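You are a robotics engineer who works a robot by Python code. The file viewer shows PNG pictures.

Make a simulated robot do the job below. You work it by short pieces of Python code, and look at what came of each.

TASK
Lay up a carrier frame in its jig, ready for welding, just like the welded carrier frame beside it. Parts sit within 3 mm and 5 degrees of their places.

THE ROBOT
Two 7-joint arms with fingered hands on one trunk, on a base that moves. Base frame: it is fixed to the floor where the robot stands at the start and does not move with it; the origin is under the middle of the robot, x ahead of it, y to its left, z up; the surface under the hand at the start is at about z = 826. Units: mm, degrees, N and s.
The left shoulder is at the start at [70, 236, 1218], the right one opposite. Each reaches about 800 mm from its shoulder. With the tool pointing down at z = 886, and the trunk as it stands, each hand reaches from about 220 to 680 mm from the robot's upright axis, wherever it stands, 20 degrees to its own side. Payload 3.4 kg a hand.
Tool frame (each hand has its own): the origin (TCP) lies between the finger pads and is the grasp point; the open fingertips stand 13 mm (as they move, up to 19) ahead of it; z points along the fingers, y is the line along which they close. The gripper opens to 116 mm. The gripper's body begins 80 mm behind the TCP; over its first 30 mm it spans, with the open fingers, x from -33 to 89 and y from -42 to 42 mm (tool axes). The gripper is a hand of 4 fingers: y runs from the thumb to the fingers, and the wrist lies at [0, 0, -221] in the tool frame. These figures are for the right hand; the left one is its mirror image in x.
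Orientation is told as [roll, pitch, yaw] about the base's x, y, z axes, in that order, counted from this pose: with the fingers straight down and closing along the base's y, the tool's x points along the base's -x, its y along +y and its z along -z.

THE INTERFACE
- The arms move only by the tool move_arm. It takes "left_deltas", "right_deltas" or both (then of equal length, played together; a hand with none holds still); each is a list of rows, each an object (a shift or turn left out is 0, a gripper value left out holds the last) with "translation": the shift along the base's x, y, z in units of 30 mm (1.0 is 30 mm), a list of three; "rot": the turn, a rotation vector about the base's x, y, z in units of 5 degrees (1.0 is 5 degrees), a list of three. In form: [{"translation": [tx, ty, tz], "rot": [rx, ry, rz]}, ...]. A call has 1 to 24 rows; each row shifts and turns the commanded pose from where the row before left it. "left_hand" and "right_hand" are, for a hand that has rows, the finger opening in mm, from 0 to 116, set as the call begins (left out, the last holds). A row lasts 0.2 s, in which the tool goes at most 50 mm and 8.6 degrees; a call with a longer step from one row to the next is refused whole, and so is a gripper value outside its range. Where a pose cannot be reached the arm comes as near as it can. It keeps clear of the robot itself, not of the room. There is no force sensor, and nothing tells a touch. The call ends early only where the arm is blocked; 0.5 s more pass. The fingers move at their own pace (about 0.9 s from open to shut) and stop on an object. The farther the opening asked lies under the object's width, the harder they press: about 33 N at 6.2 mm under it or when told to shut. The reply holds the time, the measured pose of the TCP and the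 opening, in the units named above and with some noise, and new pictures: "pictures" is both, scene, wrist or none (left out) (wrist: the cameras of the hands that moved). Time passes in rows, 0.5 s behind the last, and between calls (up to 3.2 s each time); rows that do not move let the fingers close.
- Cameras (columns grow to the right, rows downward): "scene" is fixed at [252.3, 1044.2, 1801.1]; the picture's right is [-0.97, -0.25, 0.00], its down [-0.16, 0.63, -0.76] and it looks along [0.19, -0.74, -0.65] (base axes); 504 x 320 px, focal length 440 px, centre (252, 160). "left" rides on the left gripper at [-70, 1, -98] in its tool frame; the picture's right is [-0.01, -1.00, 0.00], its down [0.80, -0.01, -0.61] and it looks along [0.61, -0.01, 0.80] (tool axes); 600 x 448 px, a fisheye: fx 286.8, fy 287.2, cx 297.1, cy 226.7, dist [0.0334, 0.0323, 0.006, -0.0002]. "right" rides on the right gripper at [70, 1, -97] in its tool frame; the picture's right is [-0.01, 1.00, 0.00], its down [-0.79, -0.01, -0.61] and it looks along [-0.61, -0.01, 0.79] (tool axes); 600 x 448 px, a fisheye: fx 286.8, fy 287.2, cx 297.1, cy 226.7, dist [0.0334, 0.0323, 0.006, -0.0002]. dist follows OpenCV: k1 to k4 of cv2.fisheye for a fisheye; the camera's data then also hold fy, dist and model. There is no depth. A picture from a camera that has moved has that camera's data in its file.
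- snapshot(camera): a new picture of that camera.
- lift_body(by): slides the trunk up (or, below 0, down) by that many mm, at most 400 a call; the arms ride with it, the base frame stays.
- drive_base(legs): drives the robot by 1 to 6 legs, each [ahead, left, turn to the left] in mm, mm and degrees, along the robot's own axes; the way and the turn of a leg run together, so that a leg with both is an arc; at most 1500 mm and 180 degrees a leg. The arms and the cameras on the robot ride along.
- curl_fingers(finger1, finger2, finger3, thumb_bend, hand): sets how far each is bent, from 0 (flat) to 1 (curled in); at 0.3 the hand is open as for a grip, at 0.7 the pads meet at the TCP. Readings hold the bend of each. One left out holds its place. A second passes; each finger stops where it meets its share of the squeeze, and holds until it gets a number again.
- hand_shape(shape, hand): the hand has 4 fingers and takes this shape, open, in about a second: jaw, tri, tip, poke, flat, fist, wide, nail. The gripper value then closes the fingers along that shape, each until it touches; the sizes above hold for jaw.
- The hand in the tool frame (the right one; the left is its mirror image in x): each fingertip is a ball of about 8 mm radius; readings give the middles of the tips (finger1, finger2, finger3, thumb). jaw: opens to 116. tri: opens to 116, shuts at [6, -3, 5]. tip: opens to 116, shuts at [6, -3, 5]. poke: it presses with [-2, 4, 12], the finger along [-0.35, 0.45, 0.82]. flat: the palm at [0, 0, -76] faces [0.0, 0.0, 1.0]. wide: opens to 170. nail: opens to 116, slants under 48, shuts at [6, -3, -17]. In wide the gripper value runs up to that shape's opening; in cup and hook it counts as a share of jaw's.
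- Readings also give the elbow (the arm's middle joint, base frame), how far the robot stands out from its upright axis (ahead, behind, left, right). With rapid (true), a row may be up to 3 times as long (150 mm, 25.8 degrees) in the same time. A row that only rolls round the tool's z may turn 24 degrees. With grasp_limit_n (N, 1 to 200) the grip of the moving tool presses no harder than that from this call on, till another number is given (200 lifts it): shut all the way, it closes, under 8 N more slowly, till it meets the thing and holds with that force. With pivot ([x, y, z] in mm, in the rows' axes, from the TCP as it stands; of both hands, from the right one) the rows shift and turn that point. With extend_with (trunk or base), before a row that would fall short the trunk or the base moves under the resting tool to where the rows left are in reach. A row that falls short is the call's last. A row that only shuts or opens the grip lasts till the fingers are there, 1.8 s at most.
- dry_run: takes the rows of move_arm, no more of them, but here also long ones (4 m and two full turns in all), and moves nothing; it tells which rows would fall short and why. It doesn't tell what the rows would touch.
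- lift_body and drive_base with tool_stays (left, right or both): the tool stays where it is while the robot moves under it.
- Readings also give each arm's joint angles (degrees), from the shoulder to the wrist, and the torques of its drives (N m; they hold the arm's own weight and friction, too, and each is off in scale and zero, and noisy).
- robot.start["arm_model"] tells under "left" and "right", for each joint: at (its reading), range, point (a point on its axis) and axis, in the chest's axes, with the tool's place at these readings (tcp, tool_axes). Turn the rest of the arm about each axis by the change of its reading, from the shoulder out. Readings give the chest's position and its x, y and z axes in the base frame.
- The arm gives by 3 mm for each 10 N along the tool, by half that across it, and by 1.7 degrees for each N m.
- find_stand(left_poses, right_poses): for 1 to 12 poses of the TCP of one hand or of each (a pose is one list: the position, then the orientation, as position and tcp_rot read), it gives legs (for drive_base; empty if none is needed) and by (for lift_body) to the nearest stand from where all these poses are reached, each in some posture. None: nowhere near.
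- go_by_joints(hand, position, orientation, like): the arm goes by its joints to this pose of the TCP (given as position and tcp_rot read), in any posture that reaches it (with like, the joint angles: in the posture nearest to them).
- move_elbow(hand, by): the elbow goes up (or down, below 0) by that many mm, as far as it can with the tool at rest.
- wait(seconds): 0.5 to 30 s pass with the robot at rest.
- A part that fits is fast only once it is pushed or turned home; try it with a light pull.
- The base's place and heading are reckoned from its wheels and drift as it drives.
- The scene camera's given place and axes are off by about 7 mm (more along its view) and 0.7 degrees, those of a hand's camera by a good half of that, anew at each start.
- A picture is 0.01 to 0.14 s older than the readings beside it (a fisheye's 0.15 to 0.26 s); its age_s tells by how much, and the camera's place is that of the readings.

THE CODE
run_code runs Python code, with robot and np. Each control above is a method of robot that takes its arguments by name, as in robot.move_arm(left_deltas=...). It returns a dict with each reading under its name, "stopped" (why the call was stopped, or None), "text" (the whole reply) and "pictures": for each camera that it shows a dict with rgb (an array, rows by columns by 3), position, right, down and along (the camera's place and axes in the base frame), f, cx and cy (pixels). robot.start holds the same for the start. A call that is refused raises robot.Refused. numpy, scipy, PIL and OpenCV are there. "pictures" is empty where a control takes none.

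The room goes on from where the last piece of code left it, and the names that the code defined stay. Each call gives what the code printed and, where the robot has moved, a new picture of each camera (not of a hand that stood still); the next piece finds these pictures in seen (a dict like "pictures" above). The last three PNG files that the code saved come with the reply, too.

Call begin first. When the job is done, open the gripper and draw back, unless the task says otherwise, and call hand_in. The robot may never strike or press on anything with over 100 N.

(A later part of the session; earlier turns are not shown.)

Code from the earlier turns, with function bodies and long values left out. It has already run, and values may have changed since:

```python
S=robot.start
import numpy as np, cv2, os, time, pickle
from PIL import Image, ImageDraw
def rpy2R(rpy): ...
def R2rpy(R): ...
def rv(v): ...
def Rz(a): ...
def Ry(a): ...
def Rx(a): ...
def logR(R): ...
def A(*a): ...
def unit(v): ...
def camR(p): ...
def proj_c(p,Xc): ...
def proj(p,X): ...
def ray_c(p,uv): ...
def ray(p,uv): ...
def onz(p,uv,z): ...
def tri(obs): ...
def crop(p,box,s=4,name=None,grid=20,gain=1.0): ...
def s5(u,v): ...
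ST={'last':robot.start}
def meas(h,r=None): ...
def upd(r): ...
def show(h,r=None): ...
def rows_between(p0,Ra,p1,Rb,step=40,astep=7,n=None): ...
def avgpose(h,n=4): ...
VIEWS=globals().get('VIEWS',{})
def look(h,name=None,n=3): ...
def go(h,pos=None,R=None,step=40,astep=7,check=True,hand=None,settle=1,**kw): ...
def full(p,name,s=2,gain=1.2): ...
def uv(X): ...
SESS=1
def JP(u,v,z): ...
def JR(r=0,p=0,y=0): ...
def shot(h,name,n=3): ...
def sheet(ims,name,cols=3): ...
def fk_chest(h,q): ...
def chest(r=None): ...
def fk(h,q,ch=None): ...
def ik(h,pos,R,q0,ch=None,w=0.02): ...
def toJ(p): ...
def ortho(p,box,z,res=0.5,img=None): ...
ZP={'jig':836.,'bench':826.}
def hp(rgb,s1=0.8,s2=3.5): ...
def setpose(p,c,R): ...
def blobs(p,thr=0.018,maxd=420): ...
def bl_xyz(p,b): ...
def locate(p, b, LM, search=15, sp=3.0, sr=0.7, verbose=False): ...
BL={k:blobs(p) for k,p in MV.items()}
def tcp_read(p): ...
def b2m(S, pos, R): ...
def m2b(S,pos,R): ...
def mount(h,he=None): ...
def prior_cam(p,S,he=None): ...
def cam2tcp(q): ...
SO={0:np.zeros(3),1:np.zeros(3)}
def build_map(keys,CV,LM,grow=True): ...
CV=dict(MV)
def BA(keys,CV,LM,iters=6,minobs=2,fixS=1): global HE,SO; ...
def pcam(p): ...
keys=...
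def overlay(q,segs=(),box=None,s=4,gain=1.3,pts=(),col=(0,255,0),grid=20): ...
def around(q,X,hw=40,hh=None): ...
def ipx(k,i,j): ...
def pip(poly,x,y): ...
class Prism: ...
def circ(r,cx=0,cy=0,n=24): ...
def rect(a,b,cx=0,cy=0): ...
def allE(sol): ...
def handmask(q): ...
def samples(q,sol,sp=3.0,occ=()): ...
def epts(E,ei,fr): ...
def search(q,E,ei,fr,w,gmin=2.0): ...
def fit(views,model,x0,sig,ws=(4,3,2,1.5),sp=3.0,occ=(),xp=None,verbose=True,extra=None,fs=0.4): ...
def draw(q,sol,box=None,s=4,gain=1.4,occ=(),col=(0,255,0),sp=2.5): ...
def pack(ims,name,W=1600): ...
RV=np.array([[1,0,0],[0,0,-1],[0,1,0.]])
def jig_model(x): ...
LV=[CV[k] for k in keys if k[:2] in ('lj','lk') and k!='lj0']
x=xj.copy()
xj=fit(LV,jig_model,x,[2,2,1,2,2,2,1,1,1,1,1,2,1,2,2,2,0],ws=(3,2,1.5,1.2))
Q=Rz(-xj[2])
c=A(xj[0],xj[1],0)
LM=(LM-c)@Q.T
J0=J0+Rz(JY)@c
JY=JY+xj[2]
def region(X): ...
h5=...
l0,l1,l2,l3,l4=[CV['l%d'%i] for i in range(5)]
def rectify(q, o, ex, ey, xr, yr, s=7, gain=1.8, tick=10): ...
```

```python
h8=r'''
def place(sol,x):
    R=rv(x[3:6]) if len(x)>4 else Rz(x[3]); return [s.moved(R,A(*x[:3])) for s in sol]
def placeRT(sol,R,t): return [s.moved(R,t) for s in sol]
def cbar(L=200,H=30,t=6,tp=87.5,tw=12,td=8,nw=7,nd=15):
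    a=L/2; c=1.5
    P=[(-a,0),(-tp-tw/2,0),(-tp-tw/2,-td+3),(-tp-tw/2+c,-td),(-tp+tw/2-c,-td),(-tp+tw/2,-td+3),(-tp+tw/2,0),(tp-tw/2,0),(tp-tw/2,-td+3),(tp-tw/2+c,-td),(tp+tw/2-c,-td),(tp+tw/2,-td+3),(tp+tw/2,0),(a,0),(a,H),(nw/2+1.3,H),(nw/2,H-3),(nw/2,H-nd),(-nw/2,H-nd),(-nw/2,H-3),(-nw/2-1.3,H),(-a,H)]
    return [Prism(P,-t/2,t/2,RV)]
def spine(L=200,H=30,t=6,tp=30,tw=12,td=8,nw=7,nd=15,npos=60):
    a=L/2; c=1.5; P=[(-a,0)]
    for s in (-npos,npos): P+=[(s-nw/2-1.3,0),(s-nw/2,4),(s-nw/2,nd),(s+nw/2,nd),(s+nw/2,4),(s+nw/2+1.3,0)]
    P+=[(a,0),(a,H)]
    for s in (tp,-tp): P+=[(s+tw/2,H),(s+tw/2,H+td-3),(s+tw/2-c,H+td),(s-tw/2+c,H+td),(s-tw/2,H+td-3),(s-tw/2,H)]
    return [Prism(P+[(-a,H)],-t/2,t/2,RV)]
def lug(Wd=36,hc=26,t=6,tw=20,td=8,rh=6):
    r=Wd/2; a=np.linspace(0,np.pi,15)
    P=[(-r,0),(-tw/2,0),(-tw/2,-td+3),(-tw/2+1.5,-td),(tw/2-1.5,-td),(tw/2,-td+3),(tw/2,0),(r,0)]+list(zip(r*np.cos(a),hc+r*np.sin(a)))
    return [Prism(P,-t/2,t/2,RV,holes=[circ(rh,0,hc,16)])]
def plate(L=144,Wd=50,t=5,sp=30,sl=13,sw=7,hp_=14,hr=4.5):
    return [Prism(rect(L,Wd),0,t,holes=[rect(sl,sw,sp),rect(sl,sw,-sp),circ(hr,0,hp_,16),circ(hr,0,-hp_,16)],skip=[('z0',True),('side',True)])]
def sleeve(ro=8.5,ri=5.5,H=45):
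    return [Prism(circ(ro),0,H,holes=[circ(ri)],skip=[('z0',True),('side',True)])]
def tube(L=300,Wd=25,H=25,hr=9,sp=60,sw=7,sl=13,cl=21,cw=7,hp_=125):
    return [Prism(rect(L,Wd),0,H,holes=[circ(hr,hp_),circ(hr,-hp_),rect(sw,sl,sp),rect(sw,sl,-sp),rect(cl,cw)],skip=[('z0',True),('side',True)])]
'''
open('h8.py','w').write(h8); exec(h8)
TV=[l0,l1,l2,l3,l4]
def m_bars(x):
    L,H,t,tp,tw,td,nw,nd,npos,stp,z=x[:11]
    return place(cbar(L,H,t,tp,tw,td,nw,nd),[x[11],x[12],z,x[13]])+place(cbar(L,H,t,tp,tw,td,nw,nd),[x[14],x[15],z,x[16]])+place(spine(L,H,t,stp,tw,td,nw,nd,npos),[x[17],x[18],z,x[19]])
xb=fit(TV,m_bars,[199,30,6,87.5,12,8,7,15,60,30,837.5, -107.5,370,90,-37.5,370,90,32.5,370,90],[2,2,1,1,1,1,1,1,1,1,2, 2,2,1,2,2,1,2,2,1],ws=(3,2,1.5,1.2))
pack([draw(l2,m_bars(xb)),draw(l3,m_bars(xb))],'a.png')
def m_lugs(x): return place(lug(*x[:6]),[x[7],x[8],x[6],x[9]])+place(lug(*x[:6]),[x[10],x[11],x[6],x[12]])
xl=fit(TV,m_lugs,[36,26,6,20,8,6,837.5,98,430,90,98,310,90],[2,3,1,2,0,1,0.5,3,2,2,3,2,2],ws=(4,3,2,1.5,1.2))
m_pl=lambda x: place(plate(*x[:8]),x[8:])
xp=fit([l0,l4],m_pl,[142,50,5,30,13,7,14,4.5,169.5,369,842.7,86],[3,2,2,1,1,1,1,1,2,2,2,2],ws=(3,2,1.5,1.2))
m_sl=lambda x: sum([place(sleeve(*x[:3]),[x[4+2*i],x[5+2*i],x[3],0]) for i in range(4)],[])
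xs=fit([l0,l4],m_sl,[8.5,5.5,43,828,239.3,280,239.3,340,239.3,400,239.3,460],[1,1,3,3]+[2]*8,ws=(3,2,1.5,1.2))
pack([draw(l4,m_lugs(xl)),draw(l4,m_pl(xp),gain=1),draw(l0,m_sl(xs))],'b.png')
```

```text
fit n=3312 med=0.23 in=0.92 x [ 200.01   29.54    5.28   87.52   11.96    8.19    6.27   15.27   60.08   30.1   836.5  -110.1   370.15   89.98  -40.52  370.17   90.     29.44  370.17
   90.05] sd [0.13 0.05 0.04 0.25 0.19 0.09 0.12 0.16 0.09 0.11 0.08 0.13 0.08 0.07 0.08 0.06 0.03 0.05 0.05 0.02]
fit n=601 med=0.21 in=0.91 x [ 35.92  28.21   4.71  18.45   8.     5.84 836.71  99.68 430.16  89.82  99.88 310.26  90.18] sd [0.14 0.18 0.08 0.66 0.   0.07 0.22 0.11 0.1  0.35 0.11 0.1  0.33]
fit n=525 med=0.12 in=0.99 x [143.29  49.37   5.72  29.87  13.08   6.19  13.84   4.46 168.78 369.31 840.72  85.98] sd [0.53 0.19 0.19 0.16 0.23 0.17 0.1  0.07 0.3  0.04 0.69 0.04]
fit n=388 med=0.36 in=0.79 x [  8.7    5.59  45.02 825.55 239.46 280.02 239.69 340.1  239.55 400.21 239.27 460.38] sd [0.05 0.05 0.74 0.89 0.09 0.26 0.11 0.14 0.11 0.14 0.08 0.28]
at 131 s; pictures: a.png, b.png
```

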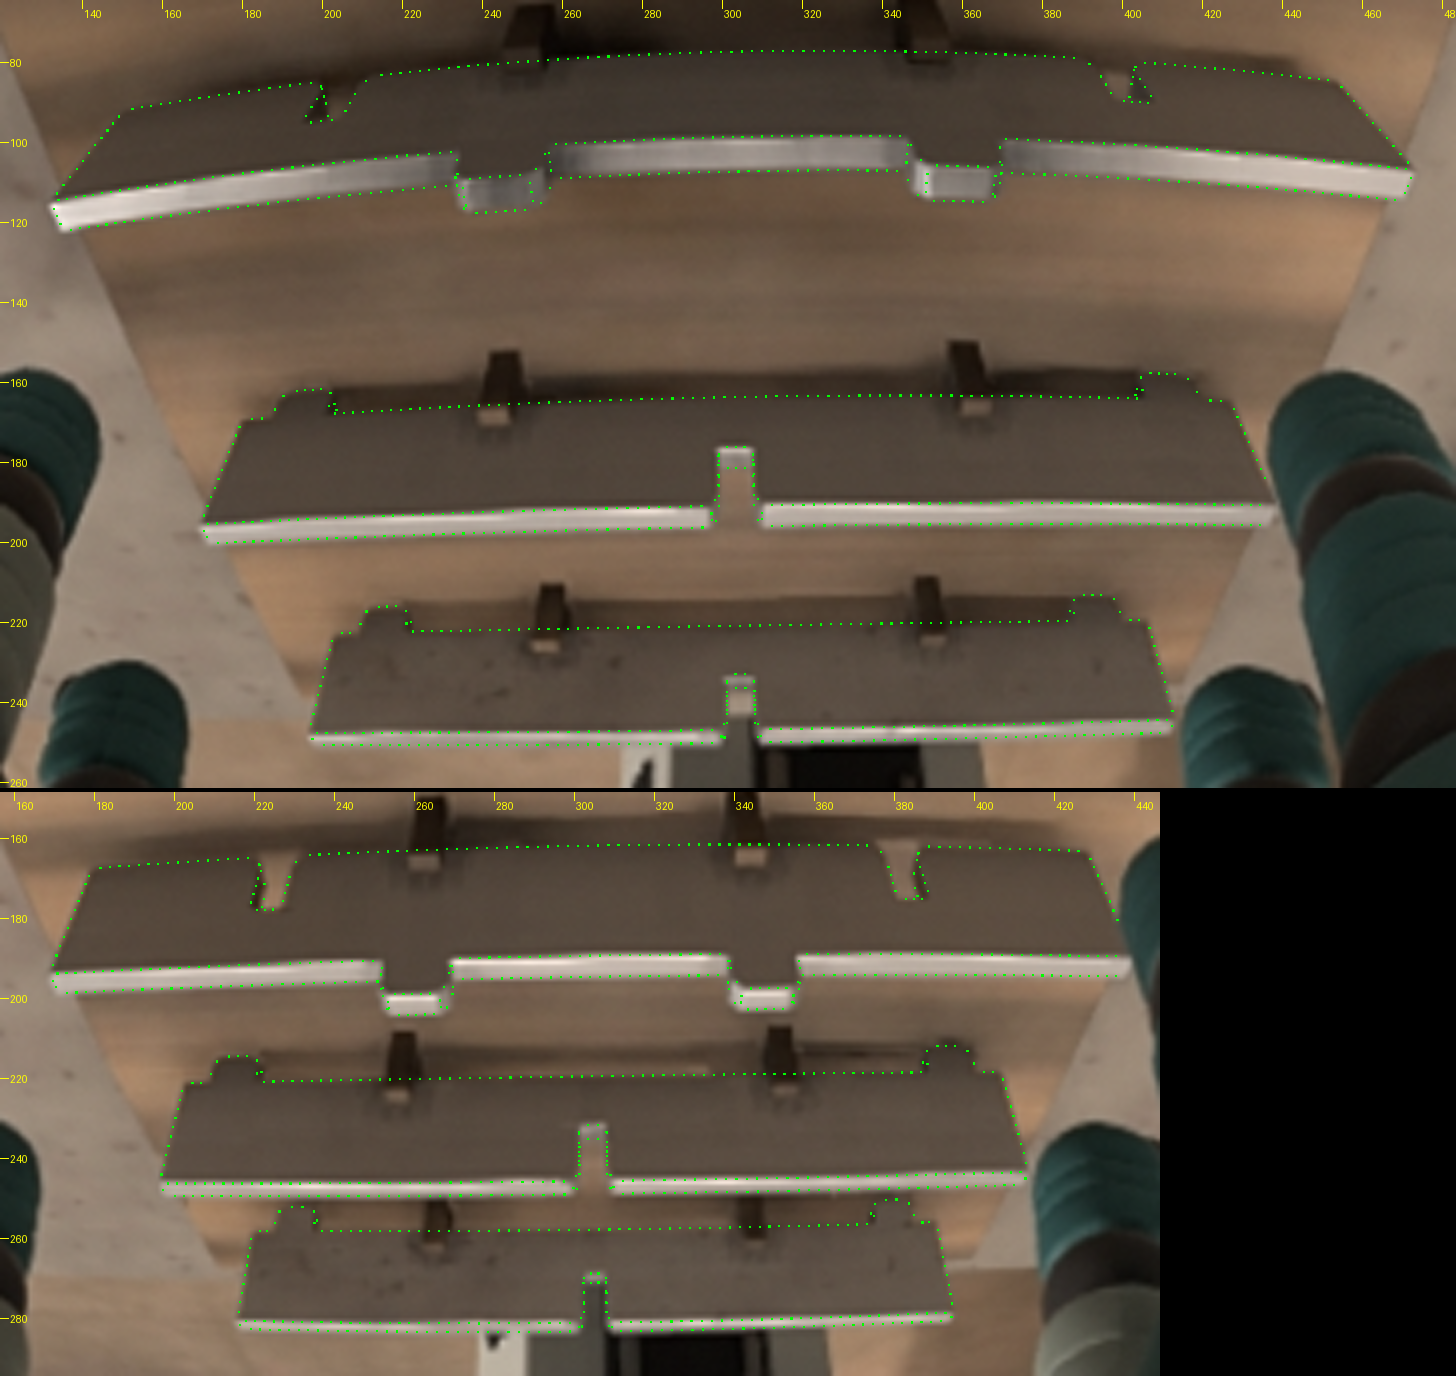

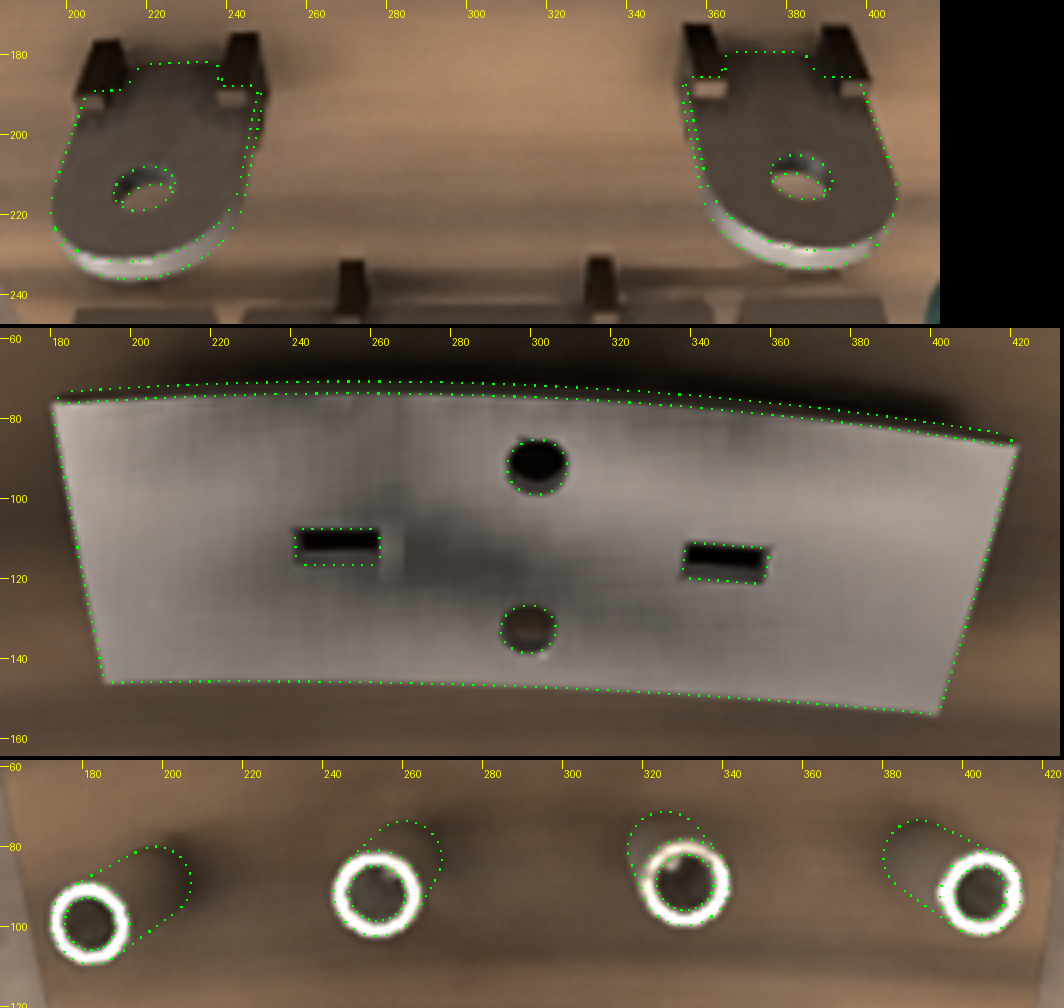

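```python
q=CV['lk3']; 
for px in [(285,360),(285,400),(215,372),(355,372)]:
    d=ray(q,px)[0]; print(px,[(q['position']+d*(u-q['position'][0])/d[0]) for u in (-260,-300,-340,-380)])
print('base in map',b2m(SO[1],A(*ST['last']['robot x, y, heading'][:2],0),np.eye(3))[0])
sc=look('scene',n=4)
pack([crop(q,(150,150,450,448),2,None,20,2),crop(sc,(320,0,480,300),3,None,20,1.5)],'a.png')
for k,px in [('lk4',(2.0,0))]: pass
VT=[CV[k] for k in ('lj8','lj9','lj10','lk4','lj12','r0','r3','r4','rk0','rk1','rk6','l0')]
print(onz(CV['r3'],(299,327.5),845.7),onz(CV['r0'],(371,286),845.7),onz(CV['r0'],(233,306),845.7),onz(CV['l0'],(556,27),845.7),onz(CV['r3'],(234,338),845.7),onz(CV['r1'],(292,320),845.7))
```

```text
(285, 360) [array([-260.  ,   20.45, 1054.07]), array([-300.  ,   22.26, 1056.82]), array([-340.  ,   24.07, 1059.57]), array([-380.  ,   25.88, 1062.31])]
(285, 400) [array([-260.  ,   20.07, 1109.82]), array([-300.  ,   21.84, 1118.02]), array([-340.  ,   23.62, 1126.23]), array([-380.  ,   25.39, 1134.43])]
(215, 372) [array([-260.  ,  117.98, 1075.51]), array([-300.  ,  129.34, 1080.36]), array([-340. ,  140.7, 1085.2]), array([-380.  ,  152.06, 1090.05])]
(355, 372) [array([-260.  ,  -75.61, 1072.55]), array([-300.  ,  -83.21, 1077.11]), array([-340.  ,  -90.8 , 1081.66]), array([-380.  ,  -98.4 , 1086.22])]
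base in map [-388.97   33.72    0.  ]
[ 360.53 -124.82  845.7 ] [317.61 121.66 845.7 ] [ 361.62 -125.08  845.7 ] [315.91 120.94 845.7 ] [ 391.08 -228.16  845.7 ] [ 340.09 -472.67  845.7 ]
at 131 s; pictures: a.png
```

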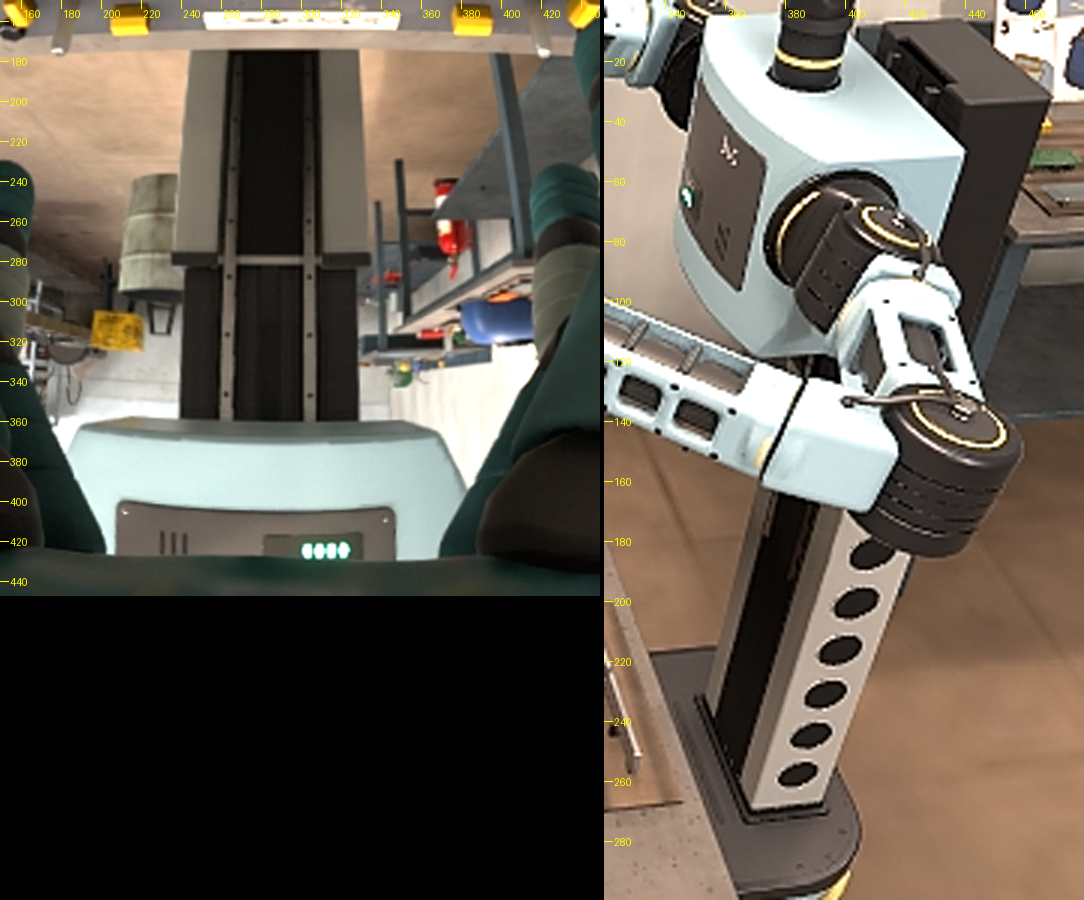

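```python
zb=ZP['bench']
print('corner',onz(CV['r1'],(21,190),zb),'back corner',onz(CV['r1'],(283,357),zb),'ledge',onz(CV['r3'],(300,350),zb),onz(CV['r0'],(300,324),zb))
sc=S['pictures']['scene']; scJ=toJ(sc)
print('scene: bench end',onz(scJ,(140,73),zb),onz(scJ,(278,66),zb))
r6=pcam(VIEWS['r6']); r5=CV['r5']
print('wall foot',onz(r5,(20,0),0),onz(r5,(55,95),0),onz(CV['r1'],(0,60),0),onz(CV['r1'],(48,92),0))
print('legs',onz(r6,(178,3),0),onz(r6,(344,235),0),'shelf',[onz(r6,px,z) for px in ((98,28),(322,287)) for z in (200,250)])
full(CV['rk3'],'a.png',gain=1.5)
```

```text
corner [-165.38 -620.26  820.7 ] back corner [ 470.31 -626.41  820.7 ] ledge [ 476.32 -128.24  820.7 ] [463.34  -5.18 820.7 ]
scene: bench end [ 473.55 -634.32  820.7 ] [-149.91 -615.21  820.7 ]
wall foot [ -531.86 -1121.02     0.  ] [ -120.32 -1097.2      0.  ] [ -989.19 -1114.49     0.  ] [ -675.89 -1073.16     0.  ]
legs [-111.32 -575.92    0.  ] [-98.16 609.63   0.  ] shelf [array([  78. , -637.9,  200. ]), array([  51.26, -614.93,  250.  ]), array([ 73.71, 673.27, 200.  ]), array([ 47.22, 620.08, 250.  ])]
at 131 s; pictures: a.png
```

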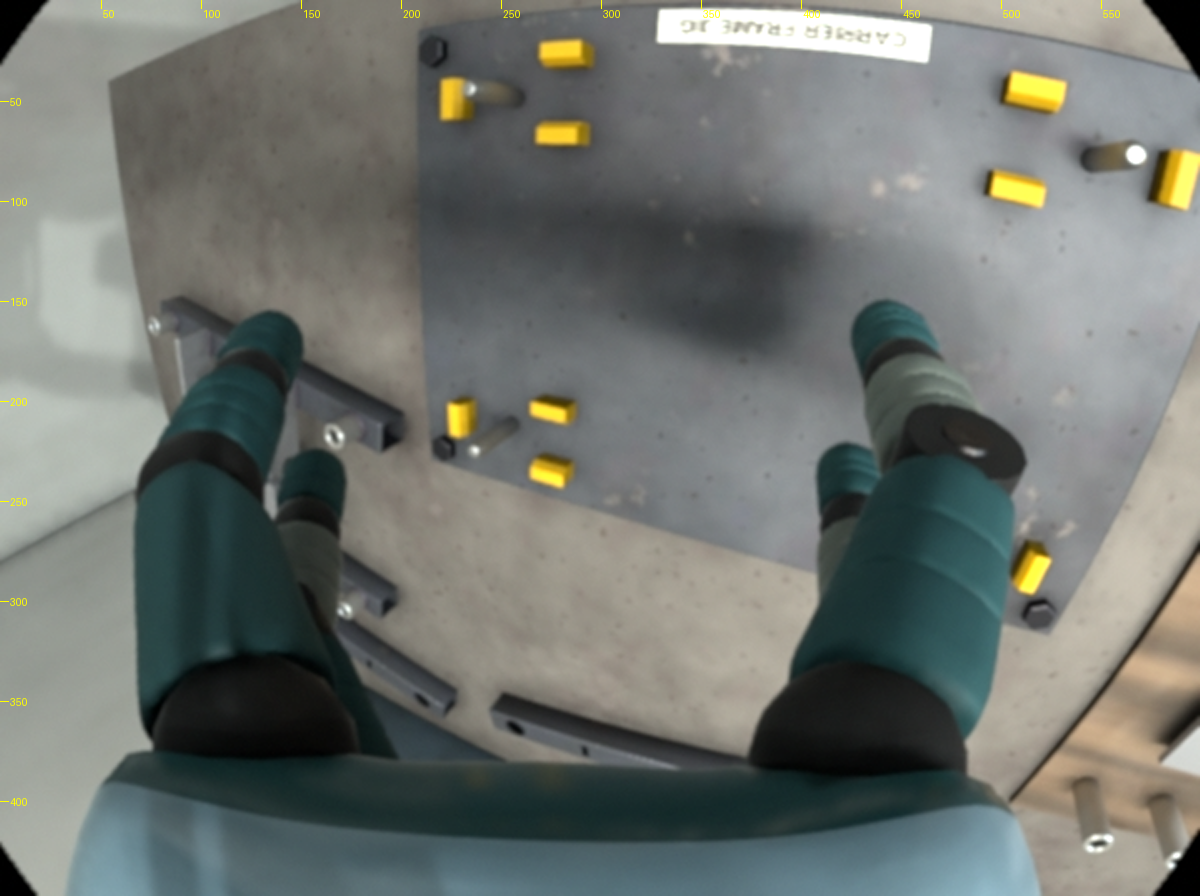

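```python
h9=r'''
def MR(r=0,p=0,y=0): return rpy2R([r,p,y])
def mpose(h): return b2m(SO[SESS],*meas(h))
def mgo(h,pos=None,R=None,**kw):
    p0,Ra=mpose(h); pos=p0 if pos is None else np.asarray(pos,float); R=Ra if R is None else R
    return go(h,*m2b(SO[SESS],pos,R),**kw)
def mshow(h):
    p,R=mpose(h); r=ST['last']; print(h,'t',r['time_s'],'map',p.round(1),R2rpy(R).round(1),'w',r[h+'_grip_width'],'q',r[h+'_joint angles'])
def basepose():
    x,y,a=ST['last']['robot x, y, heading']; p,R=b2m(SO[SESS],A(x,y,0),Rz(a)); return A(p[0],p[1],logR(R)[2])
def newsess():
    global SESS
    SO[SESS+1]=SO[SESS].copy(); SESS+=1
def drive(*wps):
    b=basepose(); legs=[]
    for w in wps:
        d=Rz(-b[2])@A(w[0]-b[0],w[1]-b[1],0)
        if np.linalg.norm(d)>3: legs.append([float(d[0]),float(d[1]),0])
        if abs(w[2]-b[2])>0.5: legs.append([0,0,float(w[2]-b[2])])
        b=A(*w)
    r=upd(robot.drive_base(legs=legs)); newsess(); upd(robot.wait(seconds=1.5)); print('base',basepose()); return r
def see(h,name=None,n=3,search=8,fix=False,quiet=False,thr=0.018):
    p=look(h,name,n); p['sess']=SESS; q0=pcam(p); b=blobs(q0,thr)
    q=locate(q0,b,LM,search=search,sp=1.5 if search<=8 and not fix else 5,sr=0.2 if not fix else 0.7) if len(b)>3 else None
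    if q is None or q['nm']<8:
        print('  NOT located',len(b),q and q['nm']); q=q0; q['nm']=0
    elif fix:
        T,R=cam2tcp(q); T0,R0_=b2m(SO[SESS],*tcp_read(p)); S_=SO[SESS].copy(); S_[2]+=logR(R@R0_.T)[2]; T1,_=b2m(S_,*tcp_read(p)); S_[:2]+=(T-T1)[:2]; SO[SESS]=S_; print('  session',S_)
    q['T'],q['TR']=cam2tcp(q)
    if name:
        BL[name]=b; CV[name]=q; pickle.dump(p,open('v/'+name+'.pkl','wb'))
    if not quiet and q['nm']: print('  see',h,name,'m %d/%d rms %.2f'%(q['nm'],q['nb'],q['rms']),'tcp',q['T'],R2rpy(q['TR']),'d',q['dx'][:3].round(1),'sd',q['sd'][:3].round(2))
    return q
def rel(h,d=(0,0,0),w=(0,0,0),n=None,step=20,astep=5,settle=2,hand=None,**kw):
    # shift and turn given in map axes, added to the commanded pose
    Q=Rz(JY-SO[SESS][2]); d=Q@A(*d); w=Q@A(*w)
    if n is None: n=max(1,int(np.ceil(max(np.linalg.norm(d)/step,np.linalg.norm(w)/astep))))
    rows=[{'translation':list(map(float,d/n/30)),'rot':list(map(float,w/n/5))}]*n+[{'translation':[0,0,0]}]*settle
    while rows:
        a={h+'_deltas':rows[:24]}; rows=rows[24:]
        if hand is not None: a[h+'_hand']=hand
        r=upd(robot.move_arm(**a,**kw))
        if r['stopped']: break
    return r
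def grip(h,w,n=6,**kw):
    r=upd(robot.move_arm(**{h+'_deltas':[{'translation':[0,0,0]}]*n,h+'_hand':w},**kw)); print('  grip',h,r[h+'_grip_width'],r[h+'_fingertips']); return r
'''
open('h9.py','w').write(h9); exec(h9)
q=see('right','t0')
mgo('right',(20,-200,1080),MR(0,0,50)); mgo('left',(-20,330,1080),MR()); mshow('right'); mshow('left')
drive((-389,34,25),(-280,-220,25))
q=see('right','s0',search=20,fix=True); mshow('right')
```

```text
see right t0 m 151/212 rms 0.16 tcp [ 17.37 -12.15 979.75] [ 0.34 30.11 89.36] d [-0.1  0.4 -0.5] sd [0.15 0.19 0.08]
right t 135.0 map [  19.6 -202.3 1080.8] [-0.2 -0.1 50.2] w 116.1 q [121.3, 63.2, -109.4, 119.7, -74.1, 90.9, 94.4]
left t 135.0 map [ -21.1  331.  1081.7] [0.2 0.1 0.1] w 115.9 q [108.1, 78.9, -92.3, 126.7, -78.1, 100.4, -41.5]
base [-271.44 -225.19   25.19]
  session [-3.09 -0.87 -0.09]
  see right s0 m 37/121 rms 0.18 tcp [ 194.47 -267.44 1079.53] [-0.21 -0.11 75.35] d [-3.6 -1.1 -0.6] sd [1.31 1.38 0.55]
right t 140.3 map [ 195.3 -268.1 1080. ] [-0.2 -0.2 75.4] w 116.1 q [121.3, 63.3, -109.4, 119.6, -74.1, 90.9, 94.3]
at 140 s; pictures: scene, right, left
```

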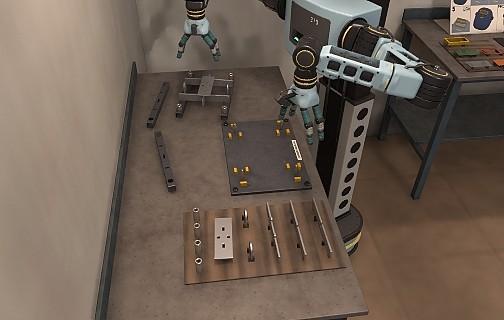

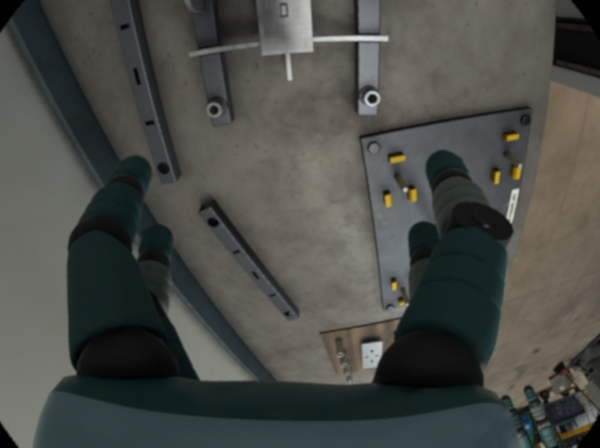

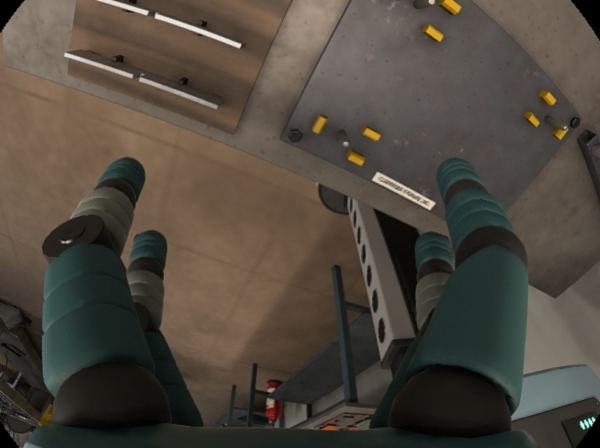

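```python
ims=[]
poses=[((200,-150,1000),(0,10,80)),((200,-300,1010),(0,10,80)),((200,-370,1000),(0,25,80)),((110,-330,970),(0,0,-11)),((200,-355,1000),(0,10,-11)),((310,-370,960),(0,0,-11)),((350,-330,950),(0,10,78)),((335,-420,950),(0,0,78))]
for i,(P,O) in enumerate(poses):
    try:
        mgo('right',P,MR(*O),settle=3); q=see('right','s%d'%(i+1),fix=(i==0)); ims.append(q['rgb']*1.3)
        if q['nm']>10: LM=build_map(['s%d'%(i+1)],CV,LM)
    except RuntimeError as e: print(i,e)
sheet(ims,'a.png',3); mshow('right')
```

```text
session [-1.79 -0.37 -0.14]
  see right s1 m 124/230 rms 0.21 tcp [ 199.5  -150.69  997.95] [ 0.14 10.29 80.14] d [1.3 0.5 0.5] sd [0.28 0.25 0.15]
  see right s2 m 90/218 rms 0.28 tcp [ 199.11 -299.86 1011.84] [-0.1  10.05 79.67] d [ 0.3  0.6 -0.5] sd [0.33 0.35 0.18]
  see right s3 m 82/236 rms 0.28 tcp [ 200.05 -368.46 1001.07] [ 0.14 25.06 79.95] d [-0.9  0.1 -1.4] sd [0.25 0.27 0.11]
3 DRY: right hand would fall short: row 13, 14 (row 13: joint 7 at its end (1 is at the shoulder); short by 6.0 mm and 5.0 degrees; the last pose is in reach with the trunk moved by 50.0 mm; with extend_with the robot looks for a place from which the rows are in reach)
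right fingertips at the last pose, as now bent (base frame): [[689.0, -320.0, 964.0], [726.0, -313.0, 964.0], [752.0, -442.0, 964.0], [715.0, -450.0, 964.0]]
  see right s5 m 98/222 rms 0.28 tcp [ 198.3  -356.55  998.11] [ -0.2   10.07 -10.99] d [ 0.4 -0.3  0.9] sd [0.26 0.21 0.13]
  see right s6 m 79/224 rms 0.32 tcp [ 308.77 -370.89  957.49] [  0.03   0.51 -10.9 ] d [-0.6 -0.6  0. ] sd [0.2  0.15 0.07]
  see right s7 m 62/181 rms 0.34 tcp [ 350.4  -328.56  952.32] [-0.07  9.72 77.67] d [-0.8  0.4 -0.6] sd [0.23 0.21 0.13]
  see right s8 m 62/165 rms 0.38 tcp [ 333.06 -420.84  949.6 ] [-0.07 -0.09 77.94] d [-0.  -0.6  0.5] sd [0.25 0.2  0.15]
right t 155.1 map [ 333.9 -420.4  948.9] [ 0.1 -0.1 78. ] w 116.1 q [109.3, 74.3, -121.4, 92.5, -85.3, 76.9, 53.9]
at 155 s; pictures: scene, right, a.png
```

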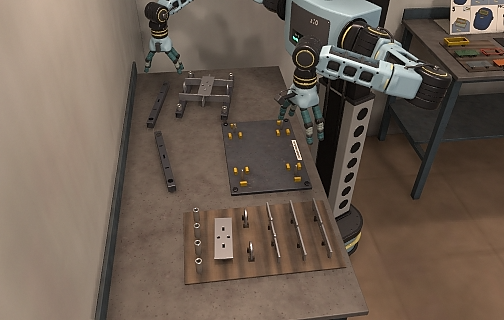

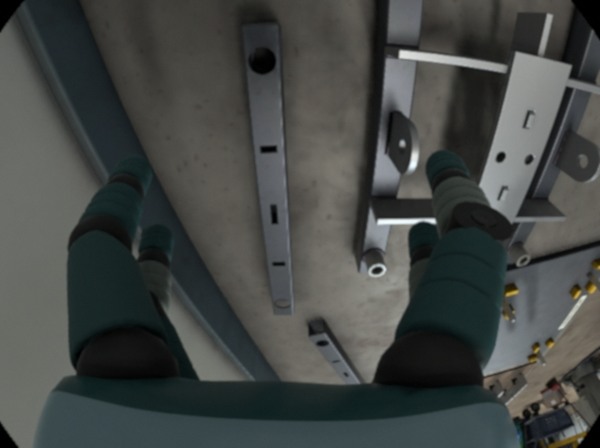

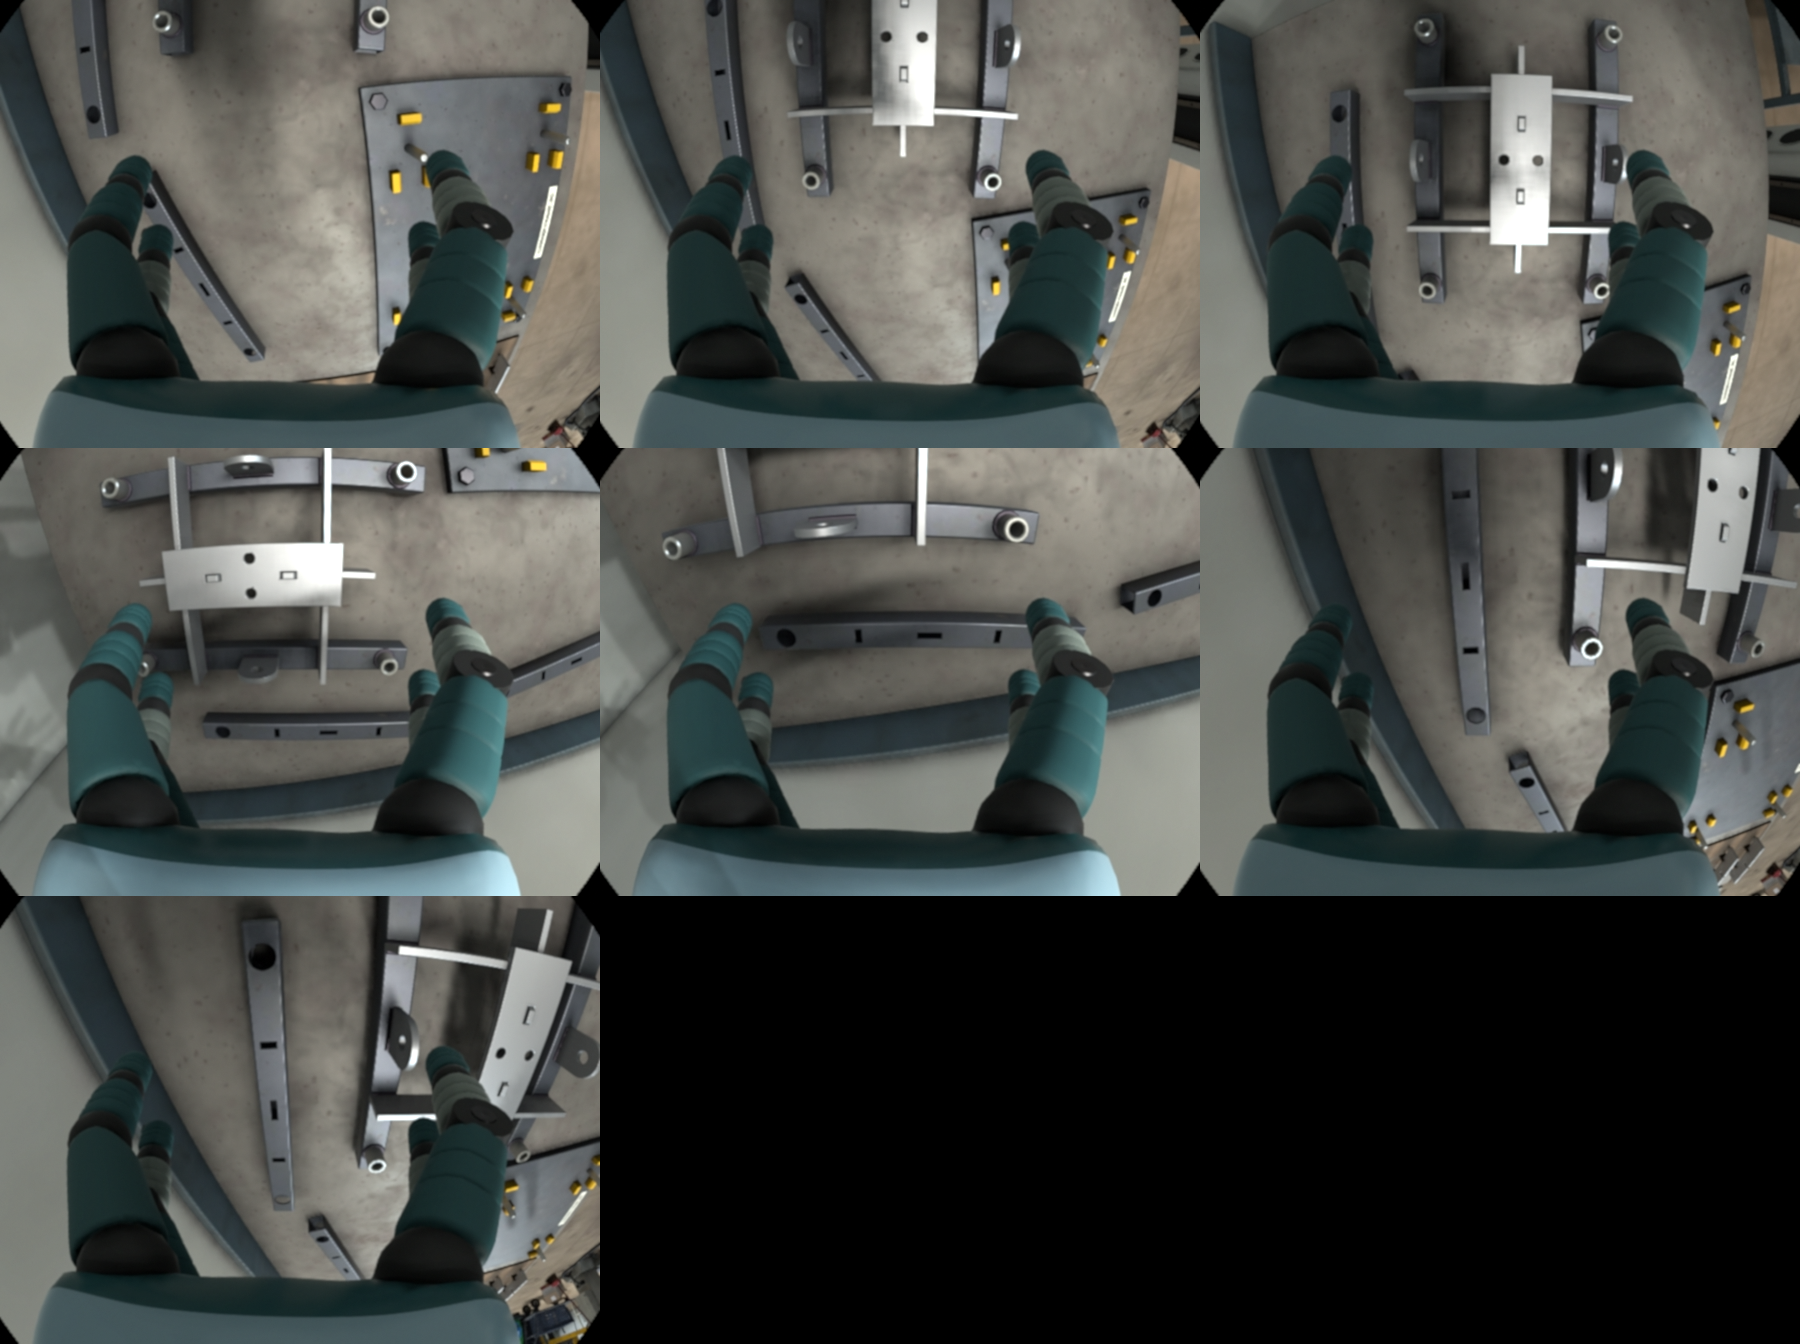

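```python
sk=['s1','s2','s3','s5','s6','s7','s8']; keys=keys+sk
LM=build_map(keys,CV,LM)
def recenter_check():
    x=fit([CV[k] for k in keys if k[:2] in ('lj','lk') and k!='lj0'],jig_model,xj,[1,1,.5]+[0]*14,ws=(2,1.2),verbose=False); print('jig pose in map',x[:3]); return x
LM=BA(keys,CV,LM,minobs=3); x=recenter_check()
SV=[CV[k] for k in sk]
a=tri([(CV['s3'],(224,27)),(CV['s5'],(146,217))])[0]; b=tri([(CV['s3'],(413,33)),(CV['s5'],(110,41))])[0]; c=tri([(CV['s3'],(227,290)),(CV['s5'],(388,218))])[0]; d=tri([(CV['s3'],(401,290)),(CV['s5'],(406,23))])[0]; print(a,b,c,d)
T_=5.0
def frame(H=25,sh=45,sz=2,hr=9,cv=60,lz=0,pz=0):
    sol=[]
    for s in (-1,1):
        sol+=place(tube(H=H,hr=hr,sw=6.2,sl=13.2,cl=21,cw=6.2),[s*87.5,0,0,90])+place(cbar(t=T_,nw=6.2),[0,s*cv,H,0])+place(lug(hc=28,t=T_),[s*87.5,0,H+lz,90])
        for k in (-1,1): sol+=place(sleeve(8.6,5.6,sh),[s*87.5,k*125,sz,0])
    return sol+place(spine(t=T_,nw=6.2),[0,0,H,90])+place(plate(sl=13.2,sw=6.2),[0,0,H+30+pz,90])
m_s=lambda x: place(frame(*x[4:]),x[:4])
c0=(a+b+c+d)/4; ya=np.degrees(np.arctan2(*(a+c-b-d)[[1,0]]))
xs_=fit(SV,m_s,[c0[0],c0[1],ZP['bench'],ya,25,c0[2]-ZP['bench'],0,9,60,0,0],[2,2,0.5,1,1,3,0,0,1,1,1],ws=(3,2,1.5))
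pack([draw(CV['s3'],m_s(xs_),s=3),draw(CV['s5'],m_s(xs_),s=3)],'a.png',2000)
m_t=lambda x: place(tube(*x[4:]),x[:4])
xt2=fit([CV[k] for k in ('s5','s6','s7','s8','s2')],m_t,[365.5,-350.4,ZP['bench'],78.2,300,25,25,9,60,6.2,13.2,21,6.2,125],[3,3,0,1,1,1,1,1,1,1,1,2,1,1],ws=(4,3,2,1.5),occ=m_s(xs_))
pack([draw(CV['s8'],m_t(xt2)),draw(CV['s6'],m_t(xt2)),crop(CV['s8'],(235,30,290,90),8,gain=4)],'b.png',2000)
```

```text
obs 5748 lm 596 median 0.15255917616105402
g [  4.79  -3.91   6.08  -0.13  -0.06   0.22  -3.46   4.62  -0.93  -0.05  -0.28   0.26 832.77 820.78  -0.66   0.01   0.12  -1.84  -0.22  -0.2 ]
sd [0.19 0.18 0.36 0.02 0.02 0.04 0.22 0.21 0.37 0.02 0.02 0.04 0.37 0.38 0.27 0.28 0.03 0.43 0.43 0.04]
jig pose in map [0.05 0.05 0.01]
[ 239.44 -536.06  842.01] [  65.6  -489.75  867.75] [ 283.49 -280.96  864.59] [ 111.9  -245.16  861.59]
fit n=4147 med=0.72 in=0.49 x [ 173.81 -388.37  820.55  -13.12   24.47   36.89    0.      9.     60.05    1.71    2.26] sd [0.03 0.03 0.19 0.02 0.2  0.34 0.   0.   0.04 0.17 0.1 ]
fit n=1503 med=0.38 in=0.67 x [ 365.78 -350.38  820.78   78.74  301.12   23.06   23.02    9.23   60.48    5.2    12.52   20.5     5.45  125.51] sd [0.04 0.07 0.   0.02 0.27 0.06 0.12 0.09 0.09 0.16 0.3  0.39 0.2  0.14]
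at 155 s; pictures: a.png, b.png
```

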